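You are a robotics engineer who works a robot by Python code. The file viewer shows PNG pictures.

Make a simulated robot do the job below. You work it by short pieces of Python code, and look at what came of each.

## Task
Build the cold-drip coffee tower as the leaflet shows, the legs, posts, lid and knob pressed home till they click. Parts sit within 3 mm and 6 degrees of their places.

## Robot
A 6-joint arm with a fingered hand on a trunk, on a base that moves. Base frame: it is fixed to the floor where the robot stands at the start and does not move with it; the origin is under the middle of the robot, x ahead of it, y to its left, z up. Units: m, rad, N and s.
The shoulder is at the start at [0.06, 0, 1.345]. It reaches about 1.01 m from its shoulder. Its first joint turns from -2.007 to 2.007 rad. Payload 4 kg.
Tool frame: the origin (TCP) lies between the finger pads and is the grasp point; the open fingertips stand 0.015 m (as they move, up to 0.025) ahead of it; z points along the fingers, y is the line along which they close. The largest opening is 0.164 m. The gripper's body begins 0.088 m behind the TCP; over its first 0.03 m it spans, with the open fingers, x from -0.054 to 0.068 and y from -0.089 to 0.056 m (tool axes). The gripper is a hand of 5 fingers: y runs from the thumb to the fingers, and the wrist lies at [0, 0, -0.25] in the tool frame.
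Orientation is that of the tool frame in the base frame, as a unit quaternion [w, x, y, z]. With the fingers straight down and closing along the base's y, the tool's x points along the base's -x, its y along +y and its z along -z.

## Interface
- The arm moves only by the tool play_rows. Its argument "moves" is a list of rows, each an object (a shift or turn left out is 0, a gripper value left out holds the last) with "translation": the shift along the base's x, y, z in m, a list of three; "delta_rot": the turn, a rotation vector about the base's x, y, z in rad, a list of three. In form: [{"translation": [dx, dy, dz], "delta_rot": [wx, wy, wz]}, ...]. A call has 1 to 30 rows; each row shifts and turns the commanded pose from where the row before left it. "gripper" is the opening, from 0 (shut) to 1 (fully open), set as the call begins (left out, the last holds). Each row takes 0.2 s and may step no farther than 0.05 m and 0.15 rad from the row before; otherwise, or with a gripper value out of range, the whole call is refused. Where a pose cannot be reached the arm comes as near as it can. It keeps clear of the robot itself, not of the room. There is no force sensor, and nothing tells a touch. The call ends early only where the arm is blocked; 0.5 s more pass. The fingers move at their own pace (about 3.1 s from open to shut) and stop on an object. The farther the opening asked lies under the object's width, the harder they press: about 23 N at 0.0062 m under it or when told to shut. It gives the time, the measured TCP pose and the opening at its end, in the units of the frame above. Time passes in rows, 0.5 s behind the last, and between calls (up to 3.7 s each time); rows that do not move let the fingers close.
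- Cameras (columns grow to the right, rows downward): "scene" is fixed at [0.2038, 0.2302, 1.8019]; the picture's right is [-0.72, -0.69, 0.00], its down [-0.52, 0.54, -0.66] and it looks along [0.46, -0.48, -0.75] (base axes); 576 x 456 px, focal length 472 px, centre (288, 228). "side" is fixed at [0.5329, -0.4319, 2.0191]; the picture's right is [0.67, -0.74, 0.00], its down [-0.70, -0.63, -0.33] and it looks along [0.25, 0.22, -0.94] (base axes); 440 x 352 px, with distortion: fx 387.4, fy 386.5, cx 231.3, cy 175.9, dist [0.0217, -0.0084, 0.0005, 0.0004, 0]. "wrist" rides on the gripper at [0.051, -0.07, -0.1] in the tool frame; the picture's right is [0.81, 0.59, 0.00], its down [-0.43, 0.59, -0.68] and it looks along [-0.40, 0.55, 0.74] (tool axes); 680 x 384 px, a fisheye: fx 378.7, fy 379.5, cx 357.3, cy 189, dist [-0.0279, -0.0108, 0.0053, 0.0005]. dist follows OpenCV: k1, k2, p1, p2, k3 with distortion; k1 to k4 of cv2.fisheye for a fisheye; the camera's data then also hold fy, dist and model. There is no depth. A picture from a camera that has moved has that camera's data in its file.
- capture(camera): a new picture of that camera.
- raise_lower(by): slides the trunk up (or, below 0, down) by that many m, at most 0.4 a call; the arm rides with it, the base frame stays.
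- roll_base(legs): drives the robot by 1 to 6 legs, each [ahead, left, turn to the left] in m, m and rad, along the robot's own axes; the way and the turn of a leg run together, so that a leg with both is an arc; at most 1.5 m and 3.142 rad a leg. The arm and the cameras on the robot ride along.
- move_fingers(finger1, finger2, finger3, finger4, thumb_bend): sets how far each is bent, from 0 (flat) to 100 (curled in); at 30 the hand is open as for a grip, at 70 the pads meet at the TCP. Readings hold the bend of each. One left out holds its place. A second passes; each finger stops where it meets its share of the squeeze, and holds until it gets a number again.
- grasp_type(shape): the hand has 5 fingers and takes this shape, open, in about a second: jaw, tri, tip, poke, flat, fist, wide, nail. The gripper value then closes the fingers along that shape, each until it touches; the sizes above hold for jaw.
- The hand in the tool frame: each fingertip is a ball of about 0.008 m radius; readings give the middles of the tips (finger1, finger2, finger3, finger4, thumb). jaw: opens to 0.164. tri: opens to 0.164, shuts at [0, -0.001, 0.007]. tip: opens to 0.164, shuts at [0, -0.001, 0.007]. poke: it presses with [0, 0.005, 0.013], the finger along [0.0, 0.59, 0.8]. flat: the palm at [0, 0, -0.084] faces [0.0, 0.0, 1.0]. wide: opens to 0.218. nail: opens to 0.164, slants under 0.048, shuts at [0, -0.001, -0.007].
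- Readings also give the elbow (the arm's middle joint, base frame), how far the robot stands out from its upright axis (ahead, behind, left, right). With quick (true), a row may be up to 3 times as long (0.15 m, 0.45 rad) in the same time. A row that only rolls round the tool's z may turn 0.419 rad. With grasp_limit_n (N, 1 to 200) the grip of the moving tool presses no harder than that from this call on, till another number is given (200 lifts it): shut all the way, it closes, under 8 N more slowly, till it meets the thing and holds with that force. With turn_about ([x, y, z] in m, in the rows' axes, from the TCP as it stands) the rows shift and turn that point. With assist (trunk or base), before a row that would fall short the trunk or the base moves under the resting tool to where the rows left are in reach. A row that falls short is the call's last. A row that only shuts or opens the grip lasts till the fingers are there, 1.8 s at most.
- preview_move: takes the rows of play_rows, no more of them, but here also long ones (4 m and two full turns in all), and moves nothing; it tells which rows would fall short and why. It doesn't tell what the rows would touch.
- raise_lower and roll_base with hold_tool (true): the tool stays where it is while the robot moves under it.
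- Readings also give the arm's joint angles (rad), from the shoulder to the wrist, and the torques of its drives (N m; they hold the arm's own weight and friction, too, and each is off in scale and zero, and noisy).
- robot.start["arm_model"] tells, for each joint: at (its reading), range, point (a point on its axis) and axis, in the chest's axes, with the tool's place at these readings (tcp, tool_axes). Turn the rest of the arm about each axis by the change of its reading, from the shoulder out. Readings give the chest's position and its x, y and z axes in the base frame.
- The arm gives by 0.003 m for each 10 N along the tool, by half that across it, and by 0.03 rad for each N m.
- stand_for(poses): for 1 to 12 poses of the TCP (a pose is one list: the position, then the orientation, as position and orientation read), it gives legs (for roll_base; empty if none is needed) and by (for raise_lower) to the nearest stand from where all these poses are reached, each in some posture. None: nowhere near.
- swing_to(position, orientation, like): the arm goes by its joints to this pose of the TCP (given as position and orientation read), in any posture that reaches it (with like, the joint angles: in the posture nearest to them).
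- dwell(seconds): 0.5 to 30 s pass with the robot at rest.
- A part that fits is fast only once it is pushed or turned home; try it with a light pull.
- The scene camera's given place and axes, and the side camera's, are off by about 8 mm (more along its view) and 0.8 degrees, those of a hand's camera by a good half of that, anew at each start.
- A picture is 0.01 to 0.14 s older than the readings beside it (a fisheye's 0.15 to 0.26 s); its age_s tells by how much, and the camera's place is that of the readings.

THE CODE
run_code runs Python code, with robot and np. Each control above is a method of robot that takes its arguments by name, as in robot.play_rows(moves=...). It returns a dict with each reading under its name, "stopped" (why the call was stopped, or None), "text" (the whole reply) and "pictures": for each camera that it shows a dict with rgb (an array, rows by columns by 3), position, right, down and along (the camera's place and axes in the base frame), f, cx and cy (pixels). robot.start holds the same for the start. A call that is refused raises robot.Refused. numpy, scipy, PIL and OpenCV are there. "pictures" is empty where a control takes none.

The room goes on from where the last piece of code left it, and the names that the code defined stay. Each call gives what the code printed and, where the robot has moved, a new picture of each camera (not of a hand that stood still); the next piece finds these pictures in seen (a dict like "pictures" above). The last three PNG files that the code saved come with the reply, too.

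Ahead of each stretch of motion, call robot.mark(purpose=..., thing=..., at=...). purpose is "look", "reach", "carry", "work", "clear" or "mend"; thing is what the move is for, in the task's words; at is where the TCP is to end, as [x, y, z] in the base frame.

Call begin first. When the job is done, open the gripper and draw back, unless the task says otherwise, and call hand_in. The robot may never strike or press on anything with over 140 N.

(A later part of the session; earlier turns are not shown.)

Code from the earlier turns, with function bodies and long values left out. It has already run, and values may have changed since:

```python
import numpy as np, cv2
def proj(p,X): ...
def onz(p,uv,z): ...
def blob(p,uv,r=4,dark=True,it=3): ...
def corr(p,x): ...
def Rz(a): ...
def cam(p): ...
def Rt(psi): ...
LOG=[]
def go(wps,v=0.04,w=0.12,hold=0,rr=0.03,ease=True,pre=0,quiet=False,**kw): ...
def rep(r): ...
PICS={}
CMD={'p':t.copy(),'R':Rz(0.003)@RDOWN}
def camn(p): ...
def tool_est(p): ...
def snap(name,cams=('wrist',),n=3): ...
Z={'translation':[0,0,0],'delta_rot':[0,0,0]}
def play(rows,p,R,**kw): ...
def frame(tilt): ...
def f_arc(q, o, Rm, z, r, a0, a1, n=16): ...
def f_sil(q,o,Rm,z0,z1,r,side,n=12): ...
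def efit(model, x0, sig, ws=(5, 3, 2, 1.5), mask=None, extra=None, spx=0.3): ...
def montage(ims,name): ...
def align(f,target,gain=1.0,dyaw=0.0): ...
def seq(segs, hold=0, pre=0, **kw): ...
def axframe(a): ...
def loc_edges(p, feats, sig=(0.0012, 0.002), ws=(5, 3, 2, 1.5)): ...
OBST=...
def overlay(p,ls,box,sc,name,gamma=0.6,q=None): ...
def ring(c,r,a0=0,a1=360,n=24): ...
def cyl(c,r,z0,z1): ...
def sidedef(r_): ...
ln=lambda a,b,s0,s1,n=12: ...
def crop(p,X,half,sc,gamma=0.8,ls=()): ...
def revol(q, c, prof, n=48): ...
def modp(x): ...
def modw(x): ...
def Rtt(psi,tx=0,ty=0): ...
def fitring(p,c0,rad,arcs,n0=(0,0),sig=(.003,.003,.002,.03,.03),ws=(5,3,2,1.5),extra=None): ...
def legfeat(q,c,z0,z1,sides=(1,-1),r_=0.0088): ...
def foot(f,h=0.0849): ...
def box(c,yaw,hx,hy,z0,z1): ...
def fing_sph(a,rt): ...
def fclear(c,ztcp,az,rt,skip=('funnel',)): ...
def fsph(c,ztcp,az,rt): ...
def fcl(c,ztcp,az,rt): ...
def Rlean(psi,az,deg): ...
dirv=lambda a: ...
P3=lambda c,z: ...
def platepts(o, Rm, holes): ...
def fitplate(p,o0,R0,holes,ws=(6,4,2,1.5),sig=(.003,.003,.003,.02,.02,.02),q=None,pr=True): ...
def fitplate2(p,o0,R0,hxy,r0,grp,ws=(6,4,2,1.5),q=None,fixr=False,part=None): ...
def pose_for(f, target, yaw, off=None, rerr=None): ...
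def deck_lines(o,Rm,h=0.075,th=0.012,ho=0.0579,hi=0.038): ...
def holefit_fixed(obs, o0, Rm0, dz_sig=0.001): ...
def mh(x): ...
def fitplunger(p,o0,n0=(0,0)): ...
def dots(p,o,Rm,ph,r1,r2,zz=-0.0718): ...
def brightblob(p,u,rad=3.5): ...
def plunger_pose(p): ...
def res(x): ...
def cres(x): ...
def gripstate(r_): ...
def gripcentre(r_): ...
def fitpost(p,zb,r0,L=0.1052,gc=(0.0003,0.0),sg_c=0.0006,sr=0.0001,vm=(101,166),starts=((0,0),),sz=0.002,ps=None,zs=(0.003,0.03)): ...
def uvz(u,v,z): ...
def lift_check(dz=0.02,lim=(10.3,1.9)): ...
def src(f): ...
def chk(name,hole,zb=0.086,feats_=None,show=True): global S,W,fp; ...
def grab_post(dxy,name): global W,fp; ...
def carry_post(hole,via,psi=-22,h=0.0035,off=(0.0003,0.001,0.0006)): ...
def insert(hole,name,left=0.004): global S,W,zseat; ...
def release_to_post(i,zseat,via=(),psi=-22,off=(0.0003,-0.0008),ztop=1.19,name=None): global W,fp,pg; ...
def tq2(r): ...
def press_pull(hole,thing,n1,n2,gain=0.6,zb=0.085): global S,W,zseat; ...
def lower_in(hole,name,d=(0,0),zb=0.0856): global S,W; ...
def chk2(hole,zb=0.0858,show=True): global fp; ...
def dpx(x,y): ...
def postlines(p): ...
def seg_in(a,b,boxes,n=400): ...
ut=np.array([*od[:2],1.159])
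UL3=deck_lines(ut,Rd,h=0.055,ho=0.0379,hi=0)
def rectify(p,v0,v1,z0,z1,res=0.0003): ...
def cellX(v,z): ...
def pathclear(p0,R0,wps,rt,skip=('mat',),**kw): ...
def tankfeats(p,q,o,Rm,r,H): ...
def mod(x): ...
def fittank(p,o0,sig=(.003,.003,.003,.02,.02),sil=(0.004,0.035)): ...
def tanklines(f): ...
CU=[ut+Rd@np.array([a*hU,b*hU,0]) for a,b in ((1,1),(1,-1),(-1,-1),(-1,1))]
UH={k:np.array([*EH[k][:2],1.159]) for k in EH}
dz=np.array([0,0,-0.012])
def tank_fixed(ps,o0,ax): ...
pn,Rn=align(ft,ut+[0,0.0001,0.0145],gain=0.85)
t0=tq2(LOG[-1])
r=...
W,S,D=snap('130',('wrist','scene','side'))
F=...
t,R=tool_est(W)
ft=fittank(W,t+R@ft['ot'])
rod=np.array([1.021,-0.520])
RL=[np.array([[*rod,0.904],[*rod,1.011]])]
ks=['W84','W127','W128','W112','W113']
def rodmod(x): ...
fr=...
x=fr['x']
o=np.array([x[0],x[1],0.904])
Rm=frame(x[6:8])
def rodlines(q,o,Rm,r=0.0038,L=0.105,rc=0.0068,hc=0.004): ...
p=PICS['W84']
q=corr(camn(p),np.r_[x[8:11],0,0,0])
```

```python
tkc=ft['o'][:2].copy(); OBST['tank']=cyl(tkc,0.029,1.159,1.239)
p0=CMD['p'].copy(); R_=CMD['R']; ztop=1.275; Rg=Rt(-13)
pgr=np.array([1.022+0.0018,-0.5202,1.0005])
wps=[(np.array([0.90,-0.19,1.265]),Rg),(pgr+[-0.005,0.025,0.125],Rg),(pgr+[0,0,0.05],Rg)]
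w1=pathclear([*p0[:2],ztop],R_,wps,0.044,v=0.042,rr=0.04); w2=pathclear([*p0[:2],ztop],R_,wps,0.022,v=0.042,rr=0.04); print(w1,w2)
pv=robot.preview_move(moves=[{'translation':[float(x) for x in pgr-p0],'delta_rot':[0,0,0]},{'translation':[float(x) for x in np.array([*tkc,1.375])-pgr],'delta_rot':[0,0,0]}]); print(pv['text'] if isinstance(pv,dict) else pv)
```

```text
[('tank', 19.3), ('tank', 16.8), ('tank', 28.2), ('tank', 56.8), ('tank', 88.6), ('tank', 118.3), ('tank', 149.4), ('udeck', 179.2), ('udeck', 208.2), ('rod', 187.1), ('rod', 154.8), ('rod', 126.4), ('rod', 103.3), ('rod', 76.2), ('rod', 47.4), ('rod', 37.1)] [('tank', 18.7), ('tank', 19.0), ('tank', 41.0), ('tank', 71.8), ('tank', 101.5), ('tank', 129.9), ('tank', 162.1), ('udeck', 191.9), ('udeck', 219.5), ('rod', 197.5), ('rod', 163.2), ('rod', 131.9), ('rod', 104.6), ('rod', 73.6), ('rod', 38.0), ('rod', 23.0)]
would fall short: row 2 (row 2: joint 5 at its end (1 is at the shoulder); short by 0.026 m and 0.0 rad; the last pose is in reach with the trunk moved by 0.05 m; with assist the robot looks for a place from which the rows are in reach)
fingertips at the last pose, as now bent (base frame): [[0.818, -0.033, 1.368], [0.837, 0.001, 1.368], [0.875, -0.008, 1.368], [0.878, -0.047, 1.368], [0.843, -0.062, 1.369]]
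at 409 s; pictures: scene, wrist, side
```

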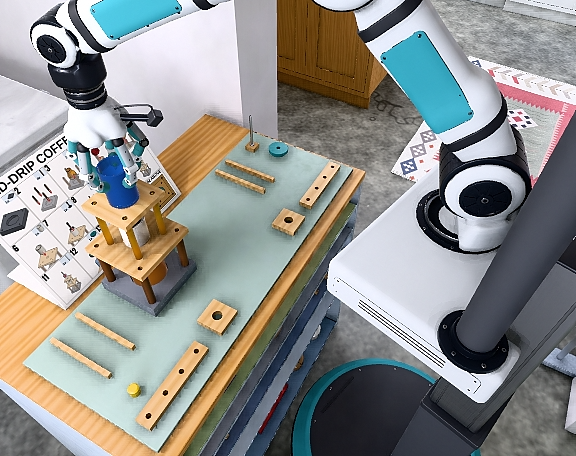

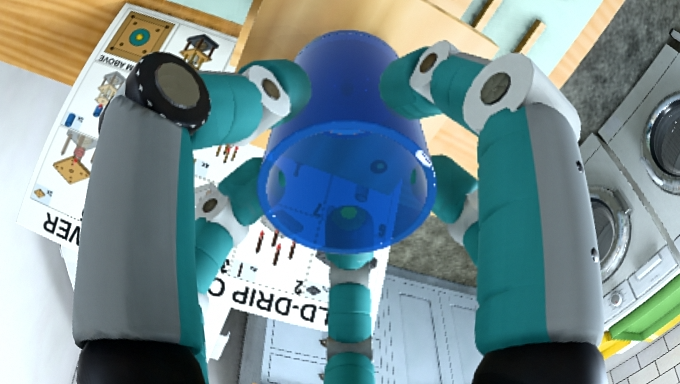

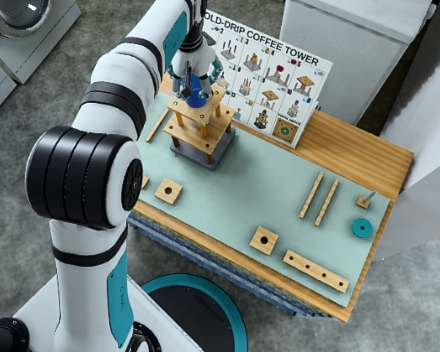

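```python
robot.mark(purpose='clear',thing='tank',at=[float(p0[0]),float(p0[1]),float(p0[2]+0.055)])
r=play([Z]*3,CMD['p'],CMD['R'],gripper=0.33); sidedef(r)
if gripstate(r)[0].min()>40:
    r=robot.raise_lower(by=0.055); CMD['p']=CMD['p']+[0,0,0.055]; r['cmd']=(CMD['p'].copy(),CMD['R'].copy()); LOG.append(r); rep(r); print(r['stopped'])
    if np.abs(np.array(r['position'])-CMD['p']).max()<0.004:
        robot.mark(purpose='reach',thing='rod',at=[float(x) for x in pgr])
        r=seq([(wps,dict(v=0.042,rr=0.04))],hold=2,gripper=0.13,grasp_limit_n=6); sidedef(r)
        W,S,D=snap('131',('wrist','scene','side'))
        q=camn(W); overlay(W,rodlines(q,np.array([1.022,-0.5202,0.904]),np.eye(3)),(230,0,460,290),3,'a.png',gamma=0.9)
        ft0=dict(o=np.array([*tkc,1.159]),Rm=np.eye(3))
        montage([crop(S,ut+[0,0,0.02],45,7,ls=UL3+tanklines(ft0)),crop(D,ut+[0,0,0.02],40,8,ls=UL3+tanklines(ft0))],'b.png')
```

```text
t 411.1 cmd [ 0.8552 -0.0303  1.2277] read-cmd [-1.8 -0.   0.1] rot [-6.   2.1 -5.6] gap 0.0709
   bend [53.0, 52.0, 52.0, 52.0, 53.0] tq [-0.59, -23.08, -0.25, -9.71, 0.03, 0.09, -0.11] q [-0.546, 0.585, 0.0, 1.431, 0.01, 1.14, -0.799] chest [0.2781, -0.3459, 1.3446]
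   r [44.5 44.6 44.2 43.8 44.3] side [ 1.1 -0.3 -0.   1.1  0.8] z [6.  7.1 7.1 6.2 6.9]
t 412.4 cmd [ 0.8552 -0.0303  1.2827] read-cmd [-2.1  0.3 -0.9] rot [-6.   2.1 -5.6] gap 0.0710
   bend [53.0, 52.0, 52.0, 52.0, 53.0] tq [-0.62, -23.39, -0.11, -10.36, -0.02, 0.21, -0.1] q [-0.545, 0.585, 0.0, 1.433, 0.012, 1.138, -0.799] chest [0.2777, -0.3464, 1.3994]
None
t 416.9 cmd [ 1.0238 -0.5202  1.0505] read-cmd [-2.6  0.2  1.2] rot [-1.8  2.2 -3.7] gap 0.0277
   bend [63.0, 63.0, 63.0, 63.0, 63.0] tq [-0.76, -29.3, -0.3, -9.69, -0.02, 0.14, -0.05] q [0.244, 1.213, 0.0, 0.929, -0.002, 1.002, -1.583] chest [0.2798, -0.3484, 1.4]
   r [21.8 22.4 21.8 23.  21.9] side [ 0.3  0.2  0.5  0.2 -0.5] z [7.7 7.  6.9 6.6 6.7]
   snap 131 cam-cmd [-2.6 -0.1  0.2] rot [-1.8  2.5 -3.6]
at 417 s; pictures: scene, wrist, side, a.png, b.png
```

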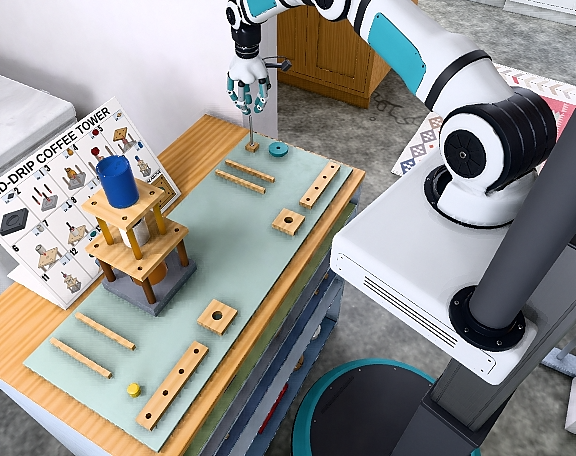

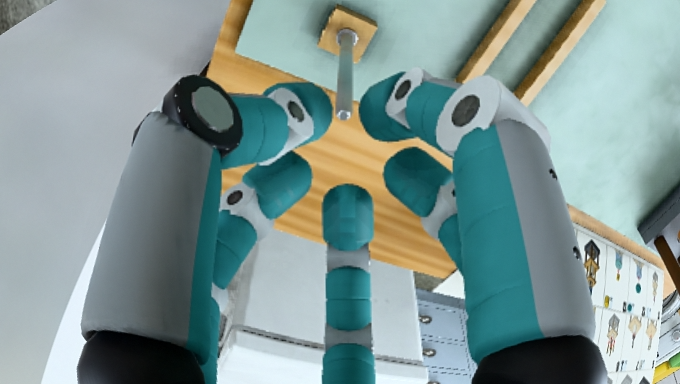

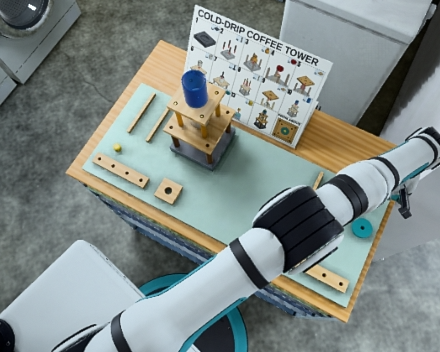

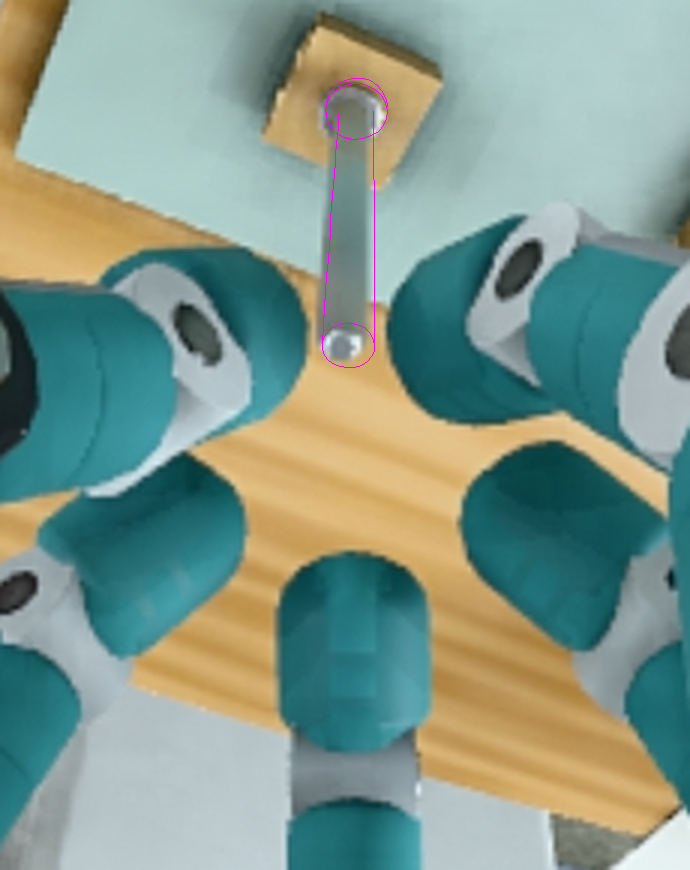

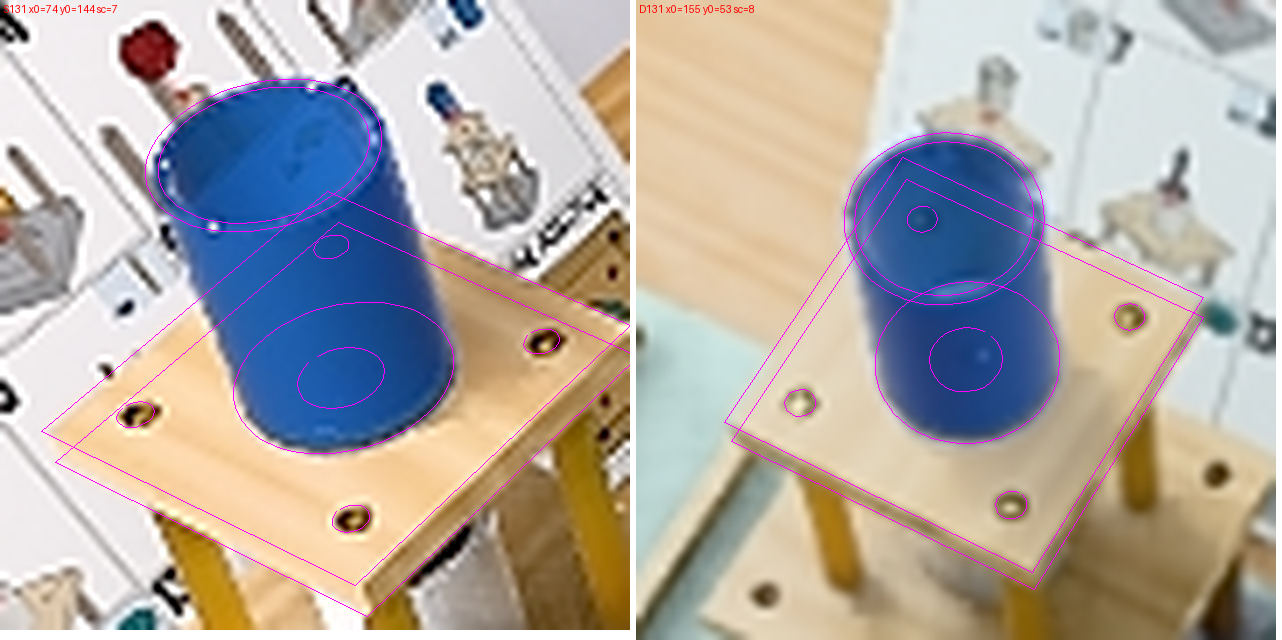

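```python
q=camn(W)
def rodmod1(x):
    o=np.array([x[0],x[1],0.904]); Rm=frame(x[6:8])
    F=[(W,q,f_sil(q,o,Rm,0.016,x[3]-0.008,x[2],s,30)) for s in (1,-1)]
    F+=[(W,q,f_arc(q,o,Rm,0.004,x[4],50,125,8)),(W,q,f_arc(q,o,Rm,0.004,x[4],-125,-50,8))]
    F+=[(W,q,f_arc(q,o,Rm,x[3],x[5],120,240,10))]
    return F
fr=efit(rodmod1,[1.0228,-0.5205,0.0036,0.105,0.0066,0.0026,0,0],[.003,.003,.0005,.003,.0005,.0003,.003,.003],ws=(5,3,2,1.5))
print(np.round(fr['x']*1000,2),np.round(fr['sd']*1000,2),fr['rms'],fr['mean'])
x=fr['x']; o=np.array([x[0],x[1],0.904]); Rm=frame(x[6:8]); t,R=tool_est(W); print(t-CMD['p'],R.T@(o+Rm[:,2]*x[3]-t))
ls=[f_[2] for f_ in rodmod1(x)]
montage([overlay(W,ls,(320,15,375,130),8,None,gamma=0.9),overlay(W,[],(320,15,375,130),8,None,gamma=0.9)],'a.png')
montage([crop(PICS['S130'],[*o[:2],0.96],25,12,ls=[ring(o+Rm[:,2]*x[3],0.0026),ring(o+[0,0,0.004],x[4])]),crop(PICS['D130'],[*o[:2],0.96],20,15,ls=[ring(o+Rm[:,2]*x[3],0.0026),ring(o+[0,0,0.004],x[4])])],'b.png')
```

```text
[1022.86 -521.18    3.85  105.85    6.23    1.95   -1.15    1.77] [0.19 0.13 0.03 0.9  0.1  0.35 2.73 2.22] 0.18380380453481485 [0.06, -0.0, 0.01, 0.04, 0.0]
[-0.0026  0.0001  0.0007] [-0.0018 -0.0004  0.0414]
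at 417 s; pictures: a.png, b.png
```

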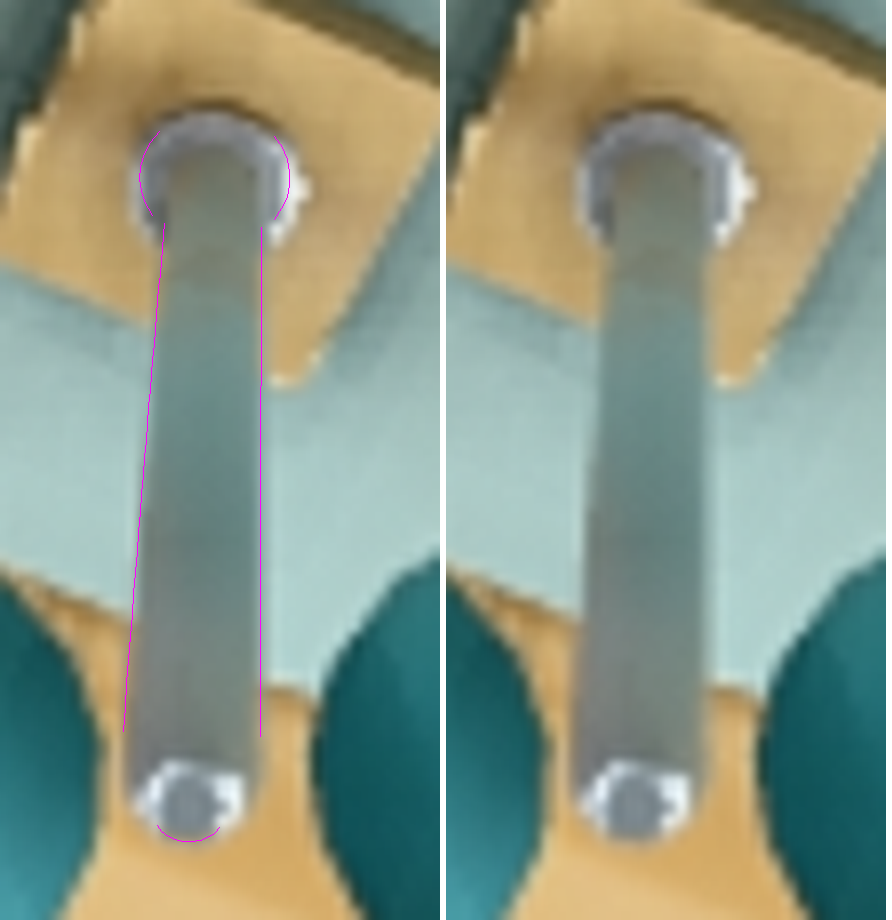

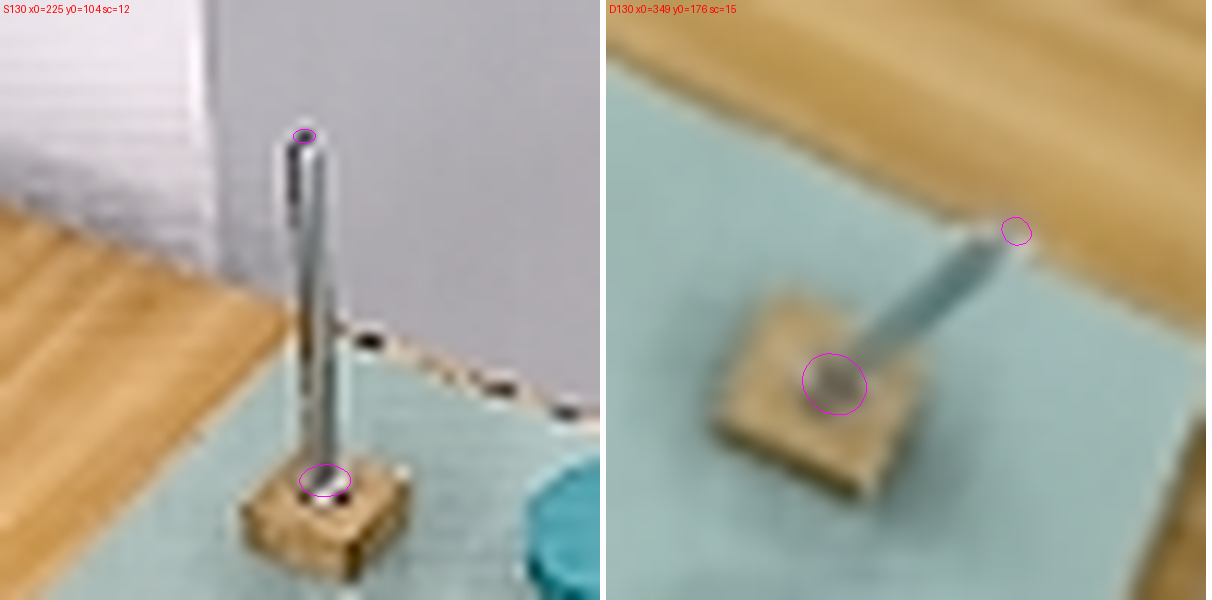

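```python
pc=np.array([CMD['p'][0]+0.0015,CMD['p'][1]-0.0010,1.0005])
r=go([(pc+[0,0,0.03],CMD['R']),(pc,CMD['R'])],v=0.014,rr=0.005,hold=2); sidedef(r)
W131=W; W,S=snap('132',('wrist','scene'))
q=camn(W); q1_=camn(W131)
def rodmod2(x):
    o=np.array([x[0],x[1],0.904]); Rm=frame(x[6:8]); F=[]
    for p,qq,(z0,z1) in ((W131,q1_,(0.016,0.097)),(W,corr(q,np.r_[x[8:11],0,0,0]),(0.012,0.099))):
        F+=[(p,qq,f_sil(qq,o,Rm,z0,z1,x[2],s,40)) for s in (1,-1)]
        F+=[(p,qq,f_arc(qq,o,Rm,0.003,x[4],50,125,8)),(p,qq,f_arc(qq,o,Rm,0.003,x[4],-125,-50,8))]
        F+=[(p,qq,f_arc(qq,o,Rm,x[3],x[5],120,240,10))]
    return F
fr=efit(rodmod2,[1.0229,-0.5212,0.00385,0.105,0.007,0.0024,0,0,0,0,0],[.003,.003,.0005,.003,.0001,.0003,.004,.004,.001,.001,.001],ws=(6,4,2,1.5))
print(np.round(fr['x']*1000,2),np.round(fr['sd']*1000,2),fr['rms'],fr['mean'])
x=fr['x']; o=np.array([x[0],x[1],0.904]); Rm=frame(x[6:8]); t,R=tool_est(W); t=t+x[8:11]*0; print(t-CMD['p'])
ls=[f_[2] for f_ in rodmod2(x)[5:]]; qq=corr(q,np.r_[x[8:11],0,0,0])
montage([overlay(W,ls,(310,35,385,225),5,None,gamma=0.9,q=qq),overlay(W,[],(310,35,385,225),5,None,gamma=0.9)],'a.png')
dpos=np.array(qq['position'])-np.array(q['position']); print(dpos,'top in tool',R.T@(o+Rm[:,2]*x[3]-t-dpos))
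```

```text
t 418.4 cmd [ 1.0253 -0.5212  1.0005] read-cmd [-1.6  0.6  0.2] rot [-1.8  2.2 -3.7] gap 0.0277
   bend [63.0, 63.0, 63.0, 63.0, 63.0] tq [-0.74, -29.58, -0.33, -9.73, -0.03, 0.0, -0.07] q [0.246, 1.326, 0.0, 0.845, -0.002, 0.972, -1.585] chest [0.2799, -0.3485, 1.4]
   r [21.8 22.4 21.8 23.  21.9] side [ 0.3  0.2  0.5  0.2 -0.5] z [7.7 7.  6.9 6.6 6.7]
   snap 132 cam-cmd [-3.2 -0.1  0.5] rot [ 0.4  3.9 -3.7]
[1023.11 -520.97    3.87  104.94    6.23    2.38   -2.48    0.42   -0.92    0.43   -0.12] [0.15 0.11 0.02 0.68 0.07 0.19 3.16 2.54 0.04 0.16 0.6 ] 0.2257254873671716 [0.06, -0.0, 0.01, 0.05, -0.02, 0.01, 0.04, 0.08, -0.17, 0.01]
[-0.0024  0.0003  0.0003]
[ 0.0008 -0.0005  0.0004] top in tool [ 0.0009  0.0003 -0.0077]
at 418 s; pictures: scene, wrist, side, a.png
```

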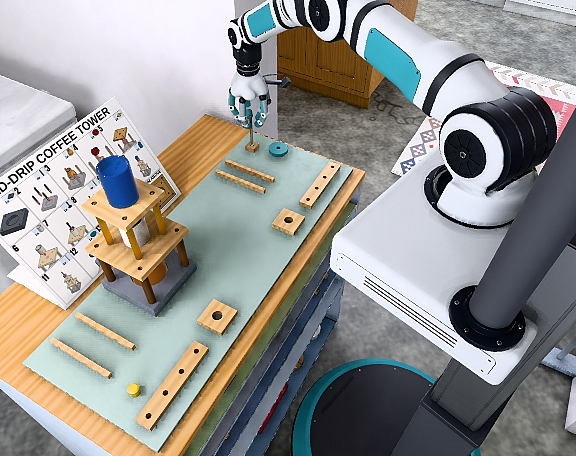

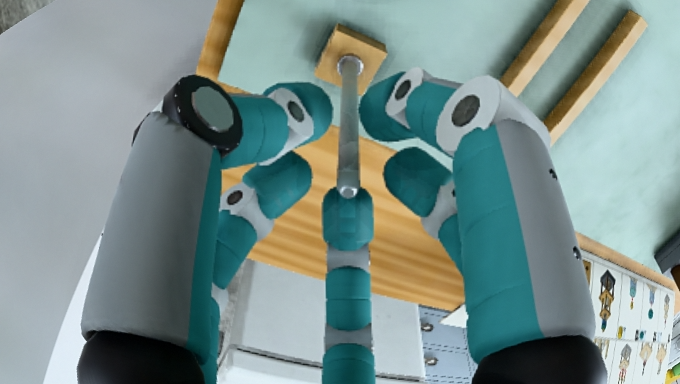

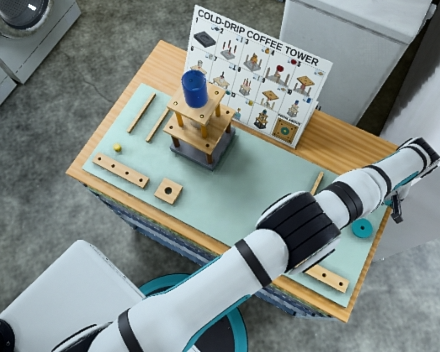

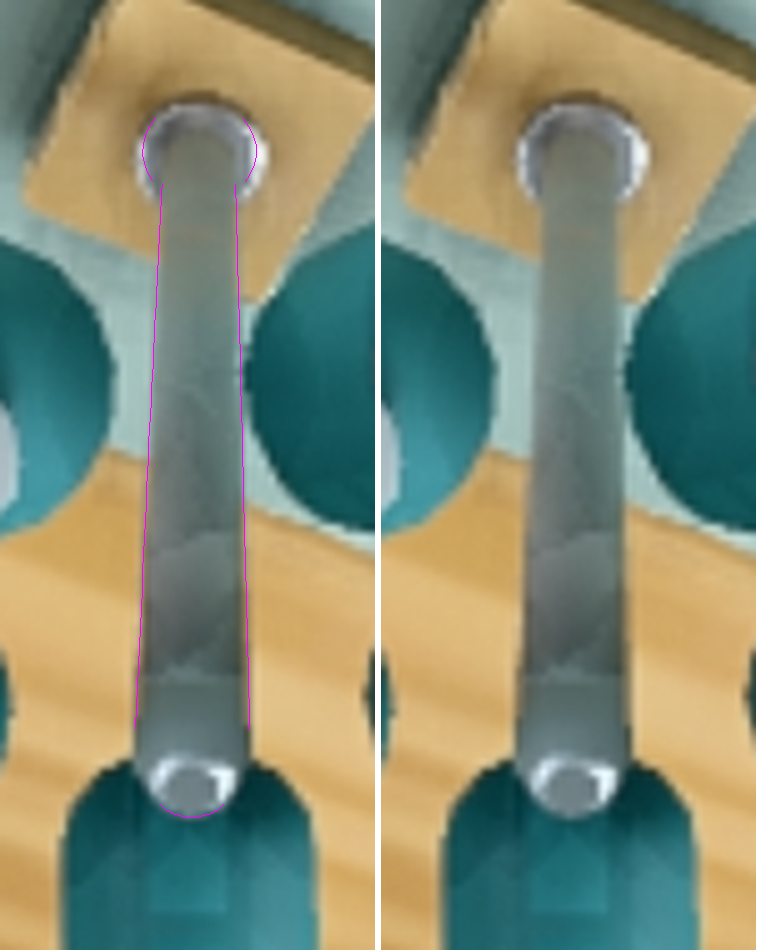

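```python
RR,RLEN=0.00387,0.105
pc=CMD['p']+[-0.0005,0.0003,0]
r=play([{'translation':[-0.0005,0.0003,0],'delta_rot':[0,0,0]}]+[Z]*6,pc,CMD['R'],gripper=0,grasp_limit_n=6); sidedef(r); print(gripcentre(r))
W,S=snap('133',('wrist','scene'))
montage([overlay(W,[],(290,35,410,225),5,None,gamma=0.9),overlay(PICS['W132'],[],(290,35,410,225),5,None,gamma=0.9)],'a.png')
```

```text
t 421.0 cmd [ 1.0248 -0.5209  1.0005] read-cmd [-1.1  0.2  0.1] rot [-1.8  2.2 -3.7] gap 0.0016
   bend [69.0, 68.0, 69.0, 69.0, 69.0] tq [-1.03, -29.92, -0.36, -9.63, 0.0, 0.1, -0.06] q [0.246, 1.325, 0.0, 0.845, -0.002, 0.972, -1.585] chest [0.28, -0.3485, 1.4]
   r [ 9.   9.3 10.4 10.3 10.5] side [-0.2  0.8  0.1  0.2  0.3] z [6.2 8.  6.8 6.3 7.3]
[-0.0007 -0.0002]
   snap 133 cam-cmd [-2.6 -0.5  0.4] rot [ 0.2  3.9 -3.6]
at 421 s; pictures: scene, wrist, side, a.png
```

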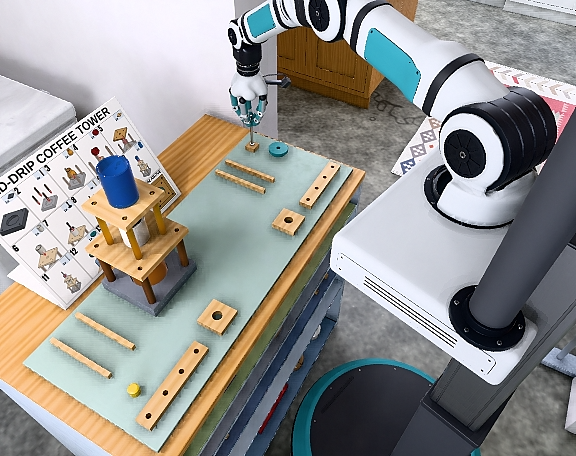

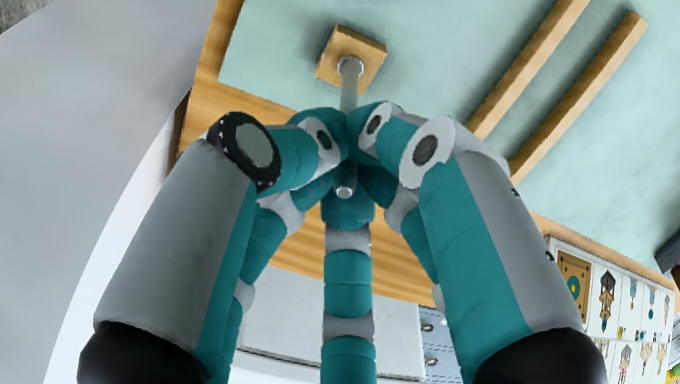

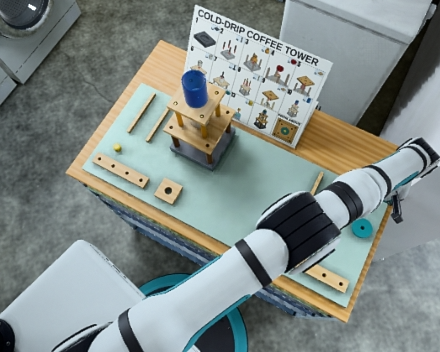

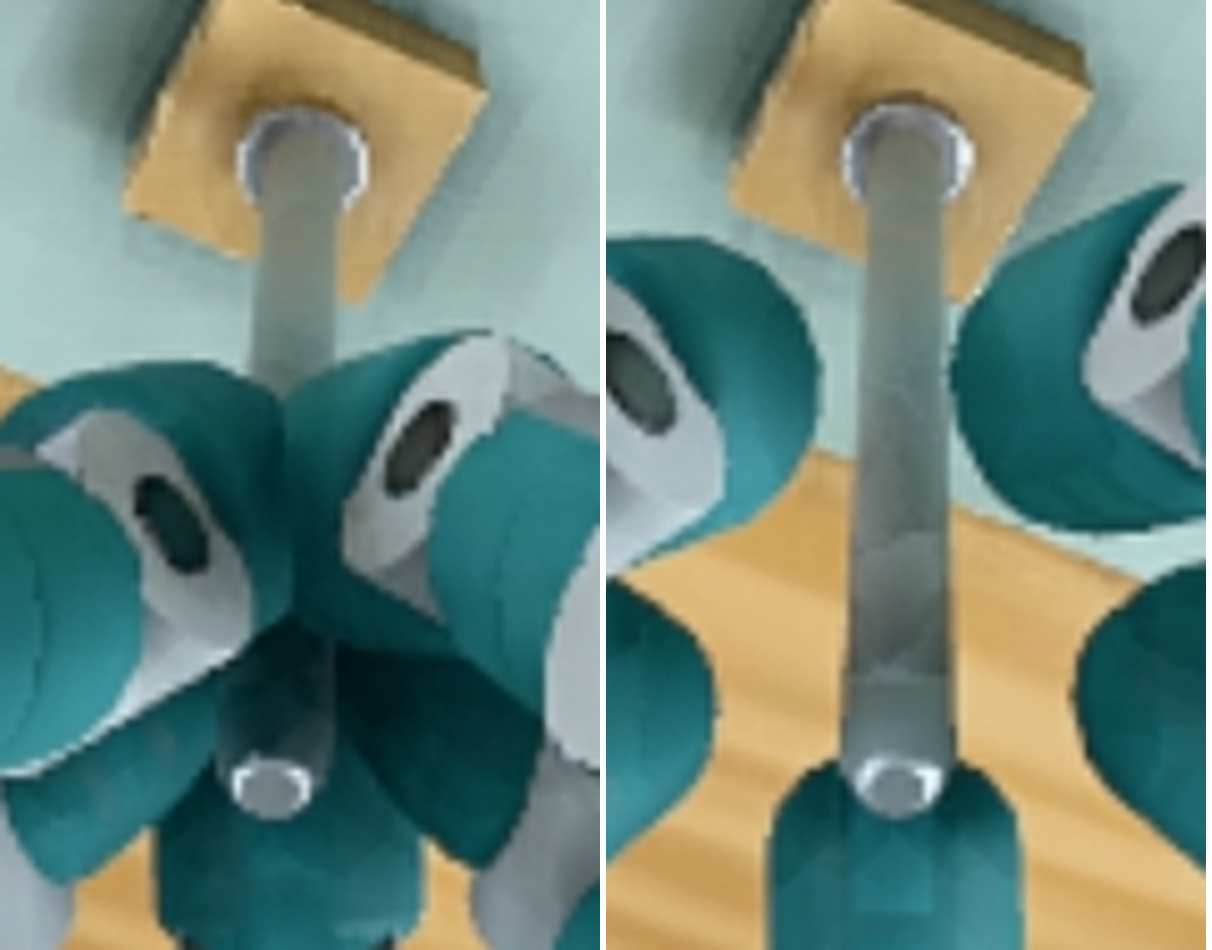

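```python
robot.mark(purpose='carry',thing='rod',at=[float(tkc[0]),float(tkc[1]),1.26])
r=go([(CMD['p']+[0,0,0.03],CMD['R'])],v=0.0065,hold=2); sidedef(r)
W,S,D=snap('134',('wrist','scene','side'))
montage([overlay(W,[],(290,20,410,210),5,None,gamma=0.9),crop(S,[1.023,-0.521,0.94],24,16)],'a.png')
```

```text
t 423.0 cmd [ 1.0248 -0.5209  1.0305] read-cmd [ 0.5  0.1 -1.8] rot [-1.8  2.2 -3.7] gap 0.0017
   bend [69.0, 68.0, 69.0, 69.0, 69.0] tq [-0.81, -29.78, -0.18, -9.74, -0.05, 0.08, -0.03] q [0.244, 1.262, 0.0, 0.887, -0.002, 0.993, -1.583] chest [0.2799, -0.3485, 1.4]
   r [ 9.   9.3  9.6  9.9 10.5] side [-0.2  0.8  0.3 -0.3  0.3] z [6.2 8.  5.9 6.2 7.3]
   snap 134 cam-cmd [-1.1 -0.  -0.2] rot [ 0.6  1.4 -3.1]
at 423 s; pictures: scene, wrist, side, a.png
```

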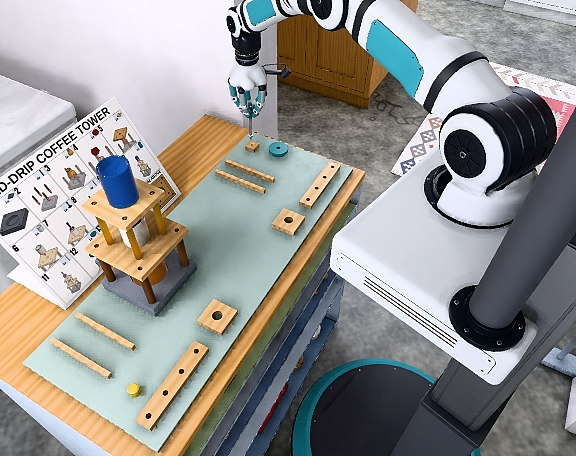

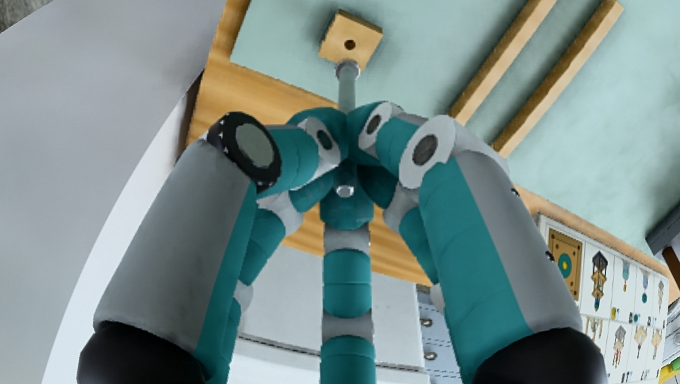

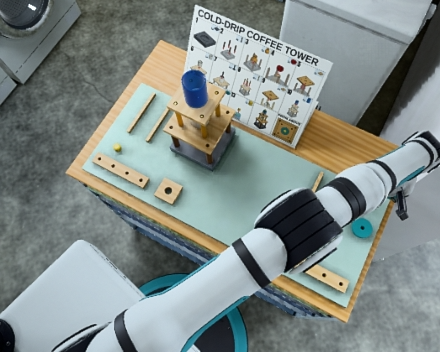

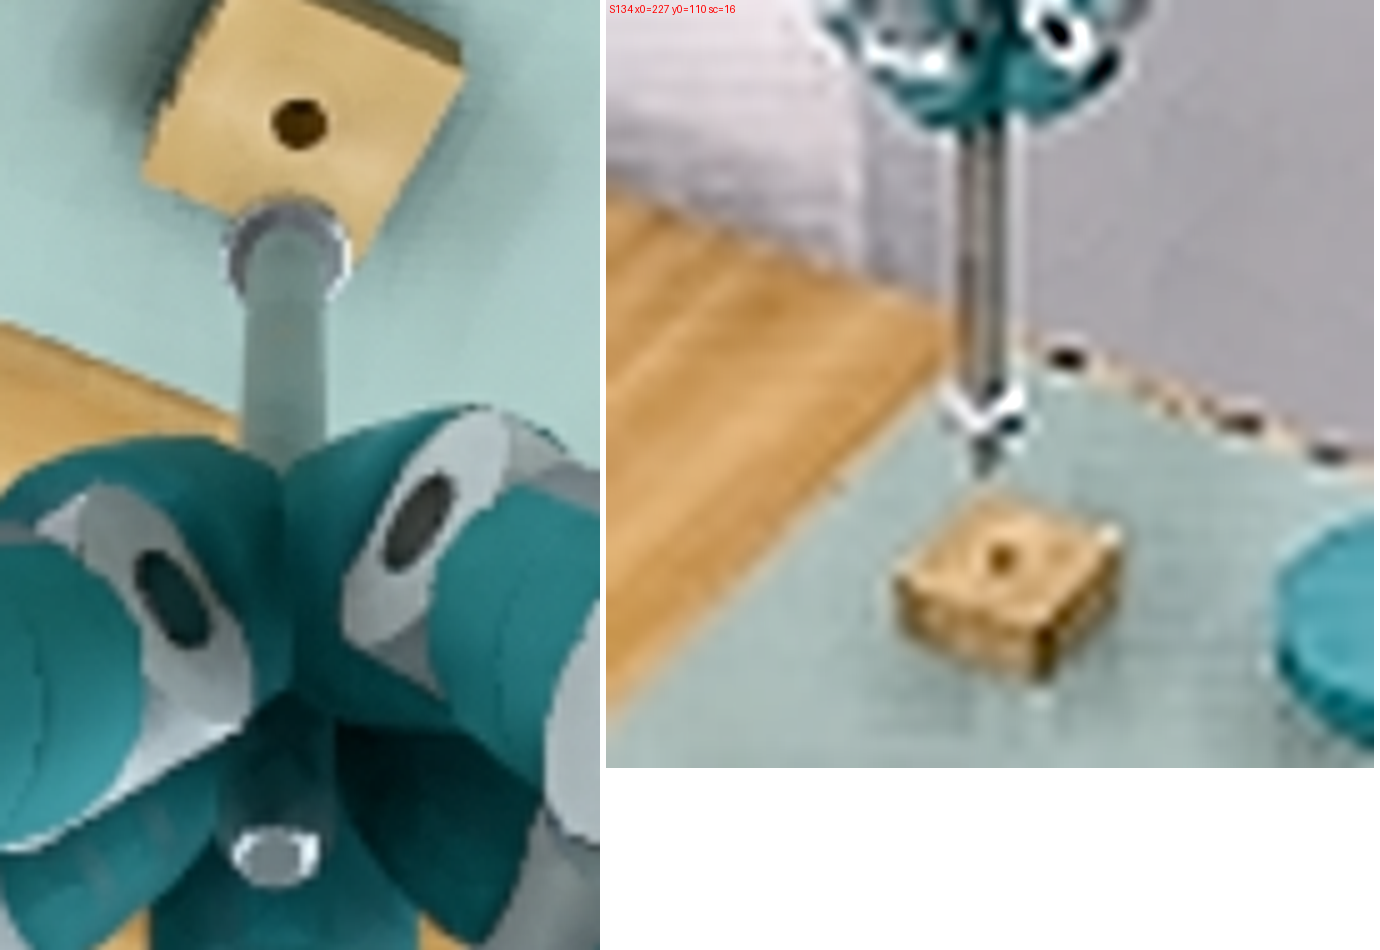

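```python
del OBST['rod']
Rg=CMD['R']; p0=CMD['p'].copy()
def fitrod(p,x0=(-0.0003,-0.0002,0.0975,0,0),sig=(.0005,.0005,.0005,.04,.04),zs=(0.012,0.05),ws=(6,4,3,2,1.5),collar=True,pr=True):
    q=camn(p); t,R=tool_est(p)
    def pose(x):
        a=R@np.array([x[3],x[4],-1.]); a/=np.linalg.norm(a); g=t+R@np.array([x[0],x[1],0.0065]); return g-a*(x[2]-0.0065),axframe(a)
    def mod(x):
        o,Rm=pose(x)
        F=[(p,q,f_sil(q,o,Rm,zs[0],zs[1],RR,s,20)) for s in (1,-1)]+[(p,q,f_arc(q,o,Rm,RLEN,0.00238,120,240,10))]
        if collar: F+=[(p,q,f_arc(q,o,Rm,0.003,0.00623,50,125,8)),(p,q,f_arc(q,o,Rm,0.003,0.00623,-125,-50,8))]
        return F
    f=efit(mod,list(x0),list(sig),ws=ws); f['o'],f['Rm']=pose(f['x']); f['ax']=f['Rm'][:,2]; f['t']=t; f['R']=R; f['ls']=[m[2] for m in mod(f['x'])]
    f['tip']=f['o']-0.010*f['ax']; f['tipt']=R.T@(f['tip']-t)
    if pr: print('rod: collar',np.round(f['o'],4),'tilt',np.round(np.degrees(f['ax'][:2]),2),'x',np.round(f['x']*1000,2),'tip in tool',np.round(f['tipt']*1000,2),'rms %.2f'%f['rms'],f['mean'],'sd',np.round(f['sd']*1000,2))
    return f
for k in ('W133','W134'): fr=fitrod(PICS[k],x0=(-0.0003,-0.0002,0.0975,0,0) if k=='W133' else (-0.0003,-0.0002,0.0975,0.01,-0.015))
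fr0=fr
q=camn(W); overlay(W,fr['ls']+[fr['o']+ring([0,0,0.003],0.007)@fr['Rm'].T],(320,45,375,205),6,'a.png',gamma=0.9)
```

```text
rod: collar [ 1.0239 -0.5189  0.9034] tilt [-0.37 -1.38] x [ -0.35   0.09  97.39   3.78 -26.17] tip in tool [ -0.73   2.73 107.36] rms 0.14 [0.07, 0.06, 0.02, -0.05, 0.13] sd [0.21 0.26 0.37 1.77 2.21]
rod: collar [ 1.0283 -0.5187  0.9327] tilt [-2.51 -1.58] x [  0.08  -0.37  96.91  38.07 -37.67] tip in tool [ -3.74   3.4  106.77] rms 0.26 [0.14, -0.26, -0.02, 0.13, -0.09] sd [0.29 0.36 0.54 2.63 2.89]
at 423 s; pictures: a.png
```

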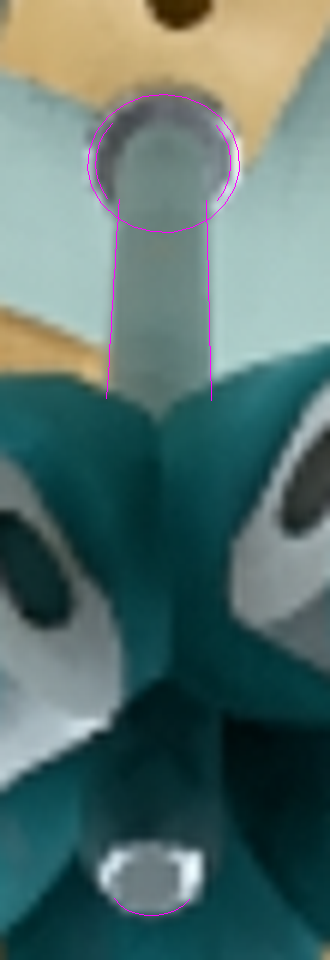

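```python
W132=PICS['W132']; qq=corr(camn(W132),np.r_[-0.00092,0.00043,-0.00012,0,0,0]); o=np.array([1.02311,-0.52097,0.904])
ims=[overlay(W132,[ring(o+[0,0,z],0.007,n=48) for z in (0,0.003)],(332,48,368,84),16,None,gamma=0.9,q=qq),overlay(W132,[],(332,48,368,84),16,None,gamma=0.9,q=qq)]
montage(ims,'a.png')
montage([overlay(PICS['W133'],[],(332,48,368,84),16,None,gamma=0.9),overlay(PICS['W134'],[],(329,53,365,89),16,None,gamma=0.9)],'b.png')
# the stand's hole, seen after the lift, gives the true axis in that picture
p=PICS['W134']; q=camn(p); u=blob(p,proj(q,o)[0],7.5,it=5); print(u,onz(q,u,0.904))
print(proj(qq,o),proj(qq,o+[0,0,0.003]),proj(qq,o+[0,0,0.005]))
```

```text
[349.4744  44.2945] [[ 1.0239 -0.5208  0.904 ]]
[[349.438   62.7723]] [[349.3965  64.9174]] [[349.3685  66.3792]]
at 423 s; pictures: a.png, b.png
```

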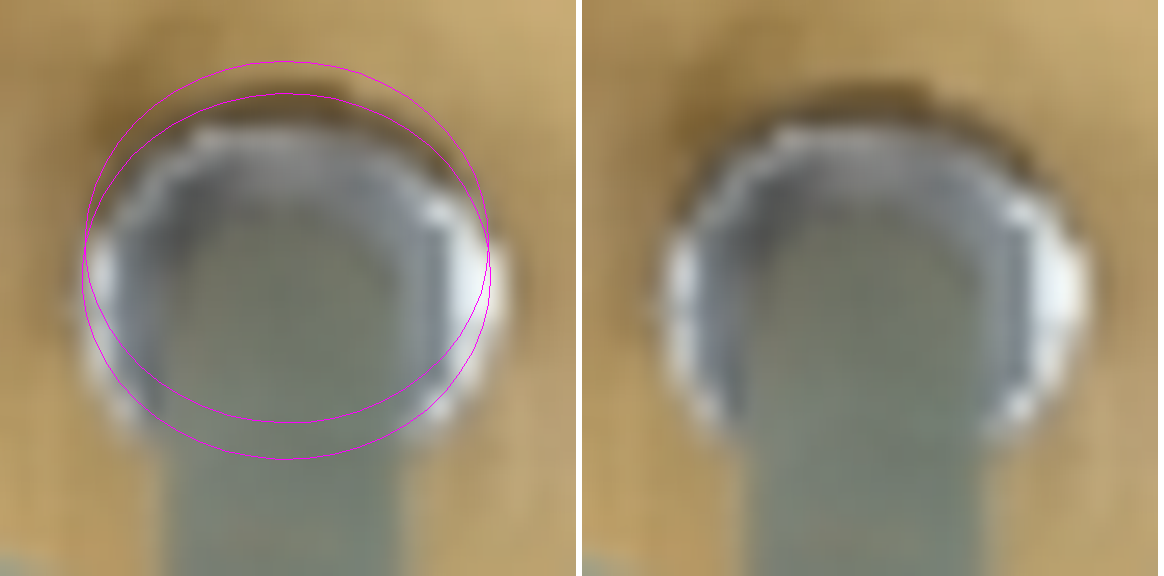

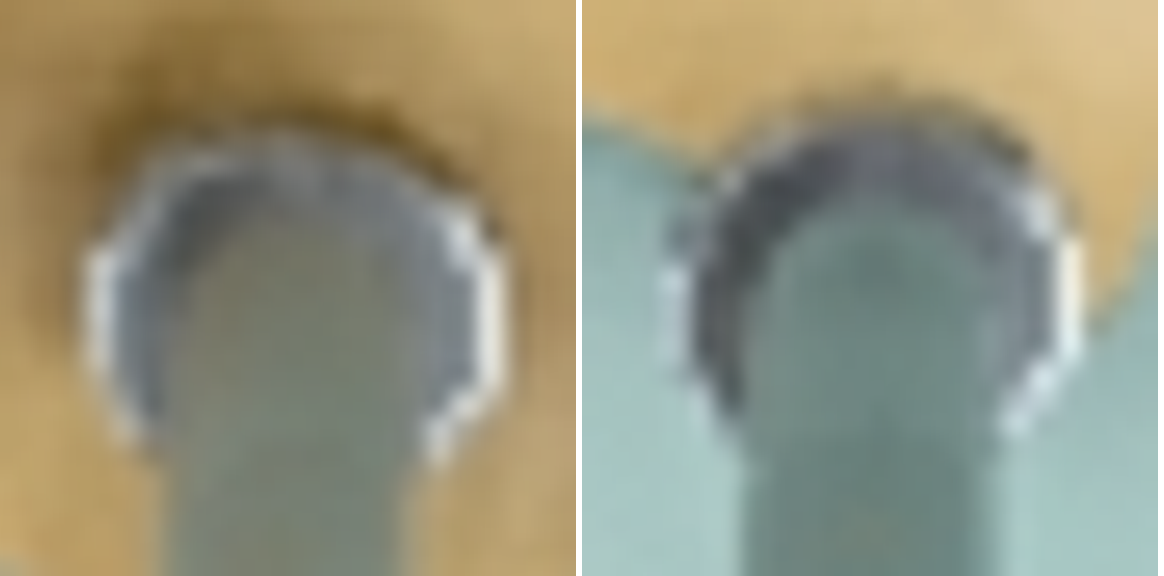

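```python
def standfit(p,q,x0,hole):
    def mod(x):
        c=np.array([x[0],x[1],0.904]); Rm=Rz(x[2]); cs=[c+Rm@np.array([a*x[3],b*x[3],0]) for a,b in ((1,1),(1,-1),(-1,-1),(-1,1))]
        F=[(p,q,ln(cs[0],cs[1],0.72,0.95,6)),(p,q,ln(cs[1],cs[2],0.08,0.92,14)),(p,q,ln(cs[2],cs[3],0.08,0.92,14)),(p,q,ln(cs[3],cs[0],0.08,0.92,14))]
        return F+([(p,q,ring(c,x[4]))] if hole else [])
    f=efit(mod,x0,[.002,.002,.1,.002 if hole else 0.0002,.001],ws=(5,3,2,1.5)); print(np.round(f['x'],5),f['rms'],f['mean']); return f,[m[2] for m in mod(f['x'])]
f1,l1=standfit(PICS['W134'],camn(PICS['W134']),[1.0239,-0.5208,np.radians(14),0.0145,0.0033],True)
f2,l2=standfit(W132,qq,[1.0235,-0.5206,f1['x'][2],f1['x'][3],0.0033],False)
montage([overlay(PICS['W134'],l1,(310,0,395,85),7,None,gamma=0.9),overlay(W132,l2,(310,15,395,100),7,None,gamma=0.9,q=qq)],'a.png')
o=np.array([*f2['x'][:2],0.904]); print([np.round(proj(qq,o+[0,0,z])[0],2) for z in (0,0.003,0.004,0.005)])
def modc(x): return [(W132,qq,f_arc(qq,o+[x[3],x[4],0],np.eye(3),x[0],x[1],60,130,10)),(W132,qq,f_arc(qq,o+[x[3],x[4],0],np.eye(3),x[0],x[1],-130,-60,10)),(W132,qq,f_arc(qq,o+[x[3],x[4],0],np.eye(3),x[0],x[2],-45,45,12))]
fc=efit(modc,[0.004,0.0059,0.0066,0,0],[.002,.0005,.0005,.00001,.00001],ws=(1.5,1.2)); print(fc['x'],fc['rms'],fc['mean'])
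overlay(W132,[m[2] for m in modc(fc['x'])]+[ring(o,0.007,n=48),f_arc(qq,o,np.eye(3),fc['x'][0],RR,-90,90,20)],(332,48,368,84),16,'b.png',gamma=0.9,q=qq)
```

```text
[ 1.0239 -0.5208  0.2495  0.0154  0.0034] 0.11928039094322553 [0.23, -0.33, 0.02, -0.02, -0.02]
[ 1.0238 -0.5206  0.2373  0.0155  0.0033] 0.17900937508239048 [0.23, -0.51, 0.08, -0.1]
[array([349.21,  64.05]), array([349.16,  66.21]), array([349.15,  66.94]), array([349.13,  67.68])]
[ 0.0043  0.0058  0.0072 -0.      0.    ] 0.14034077696353287 [0.01, 0.04, -0.02]
at 423 s; pictures: a.png, b.png
```

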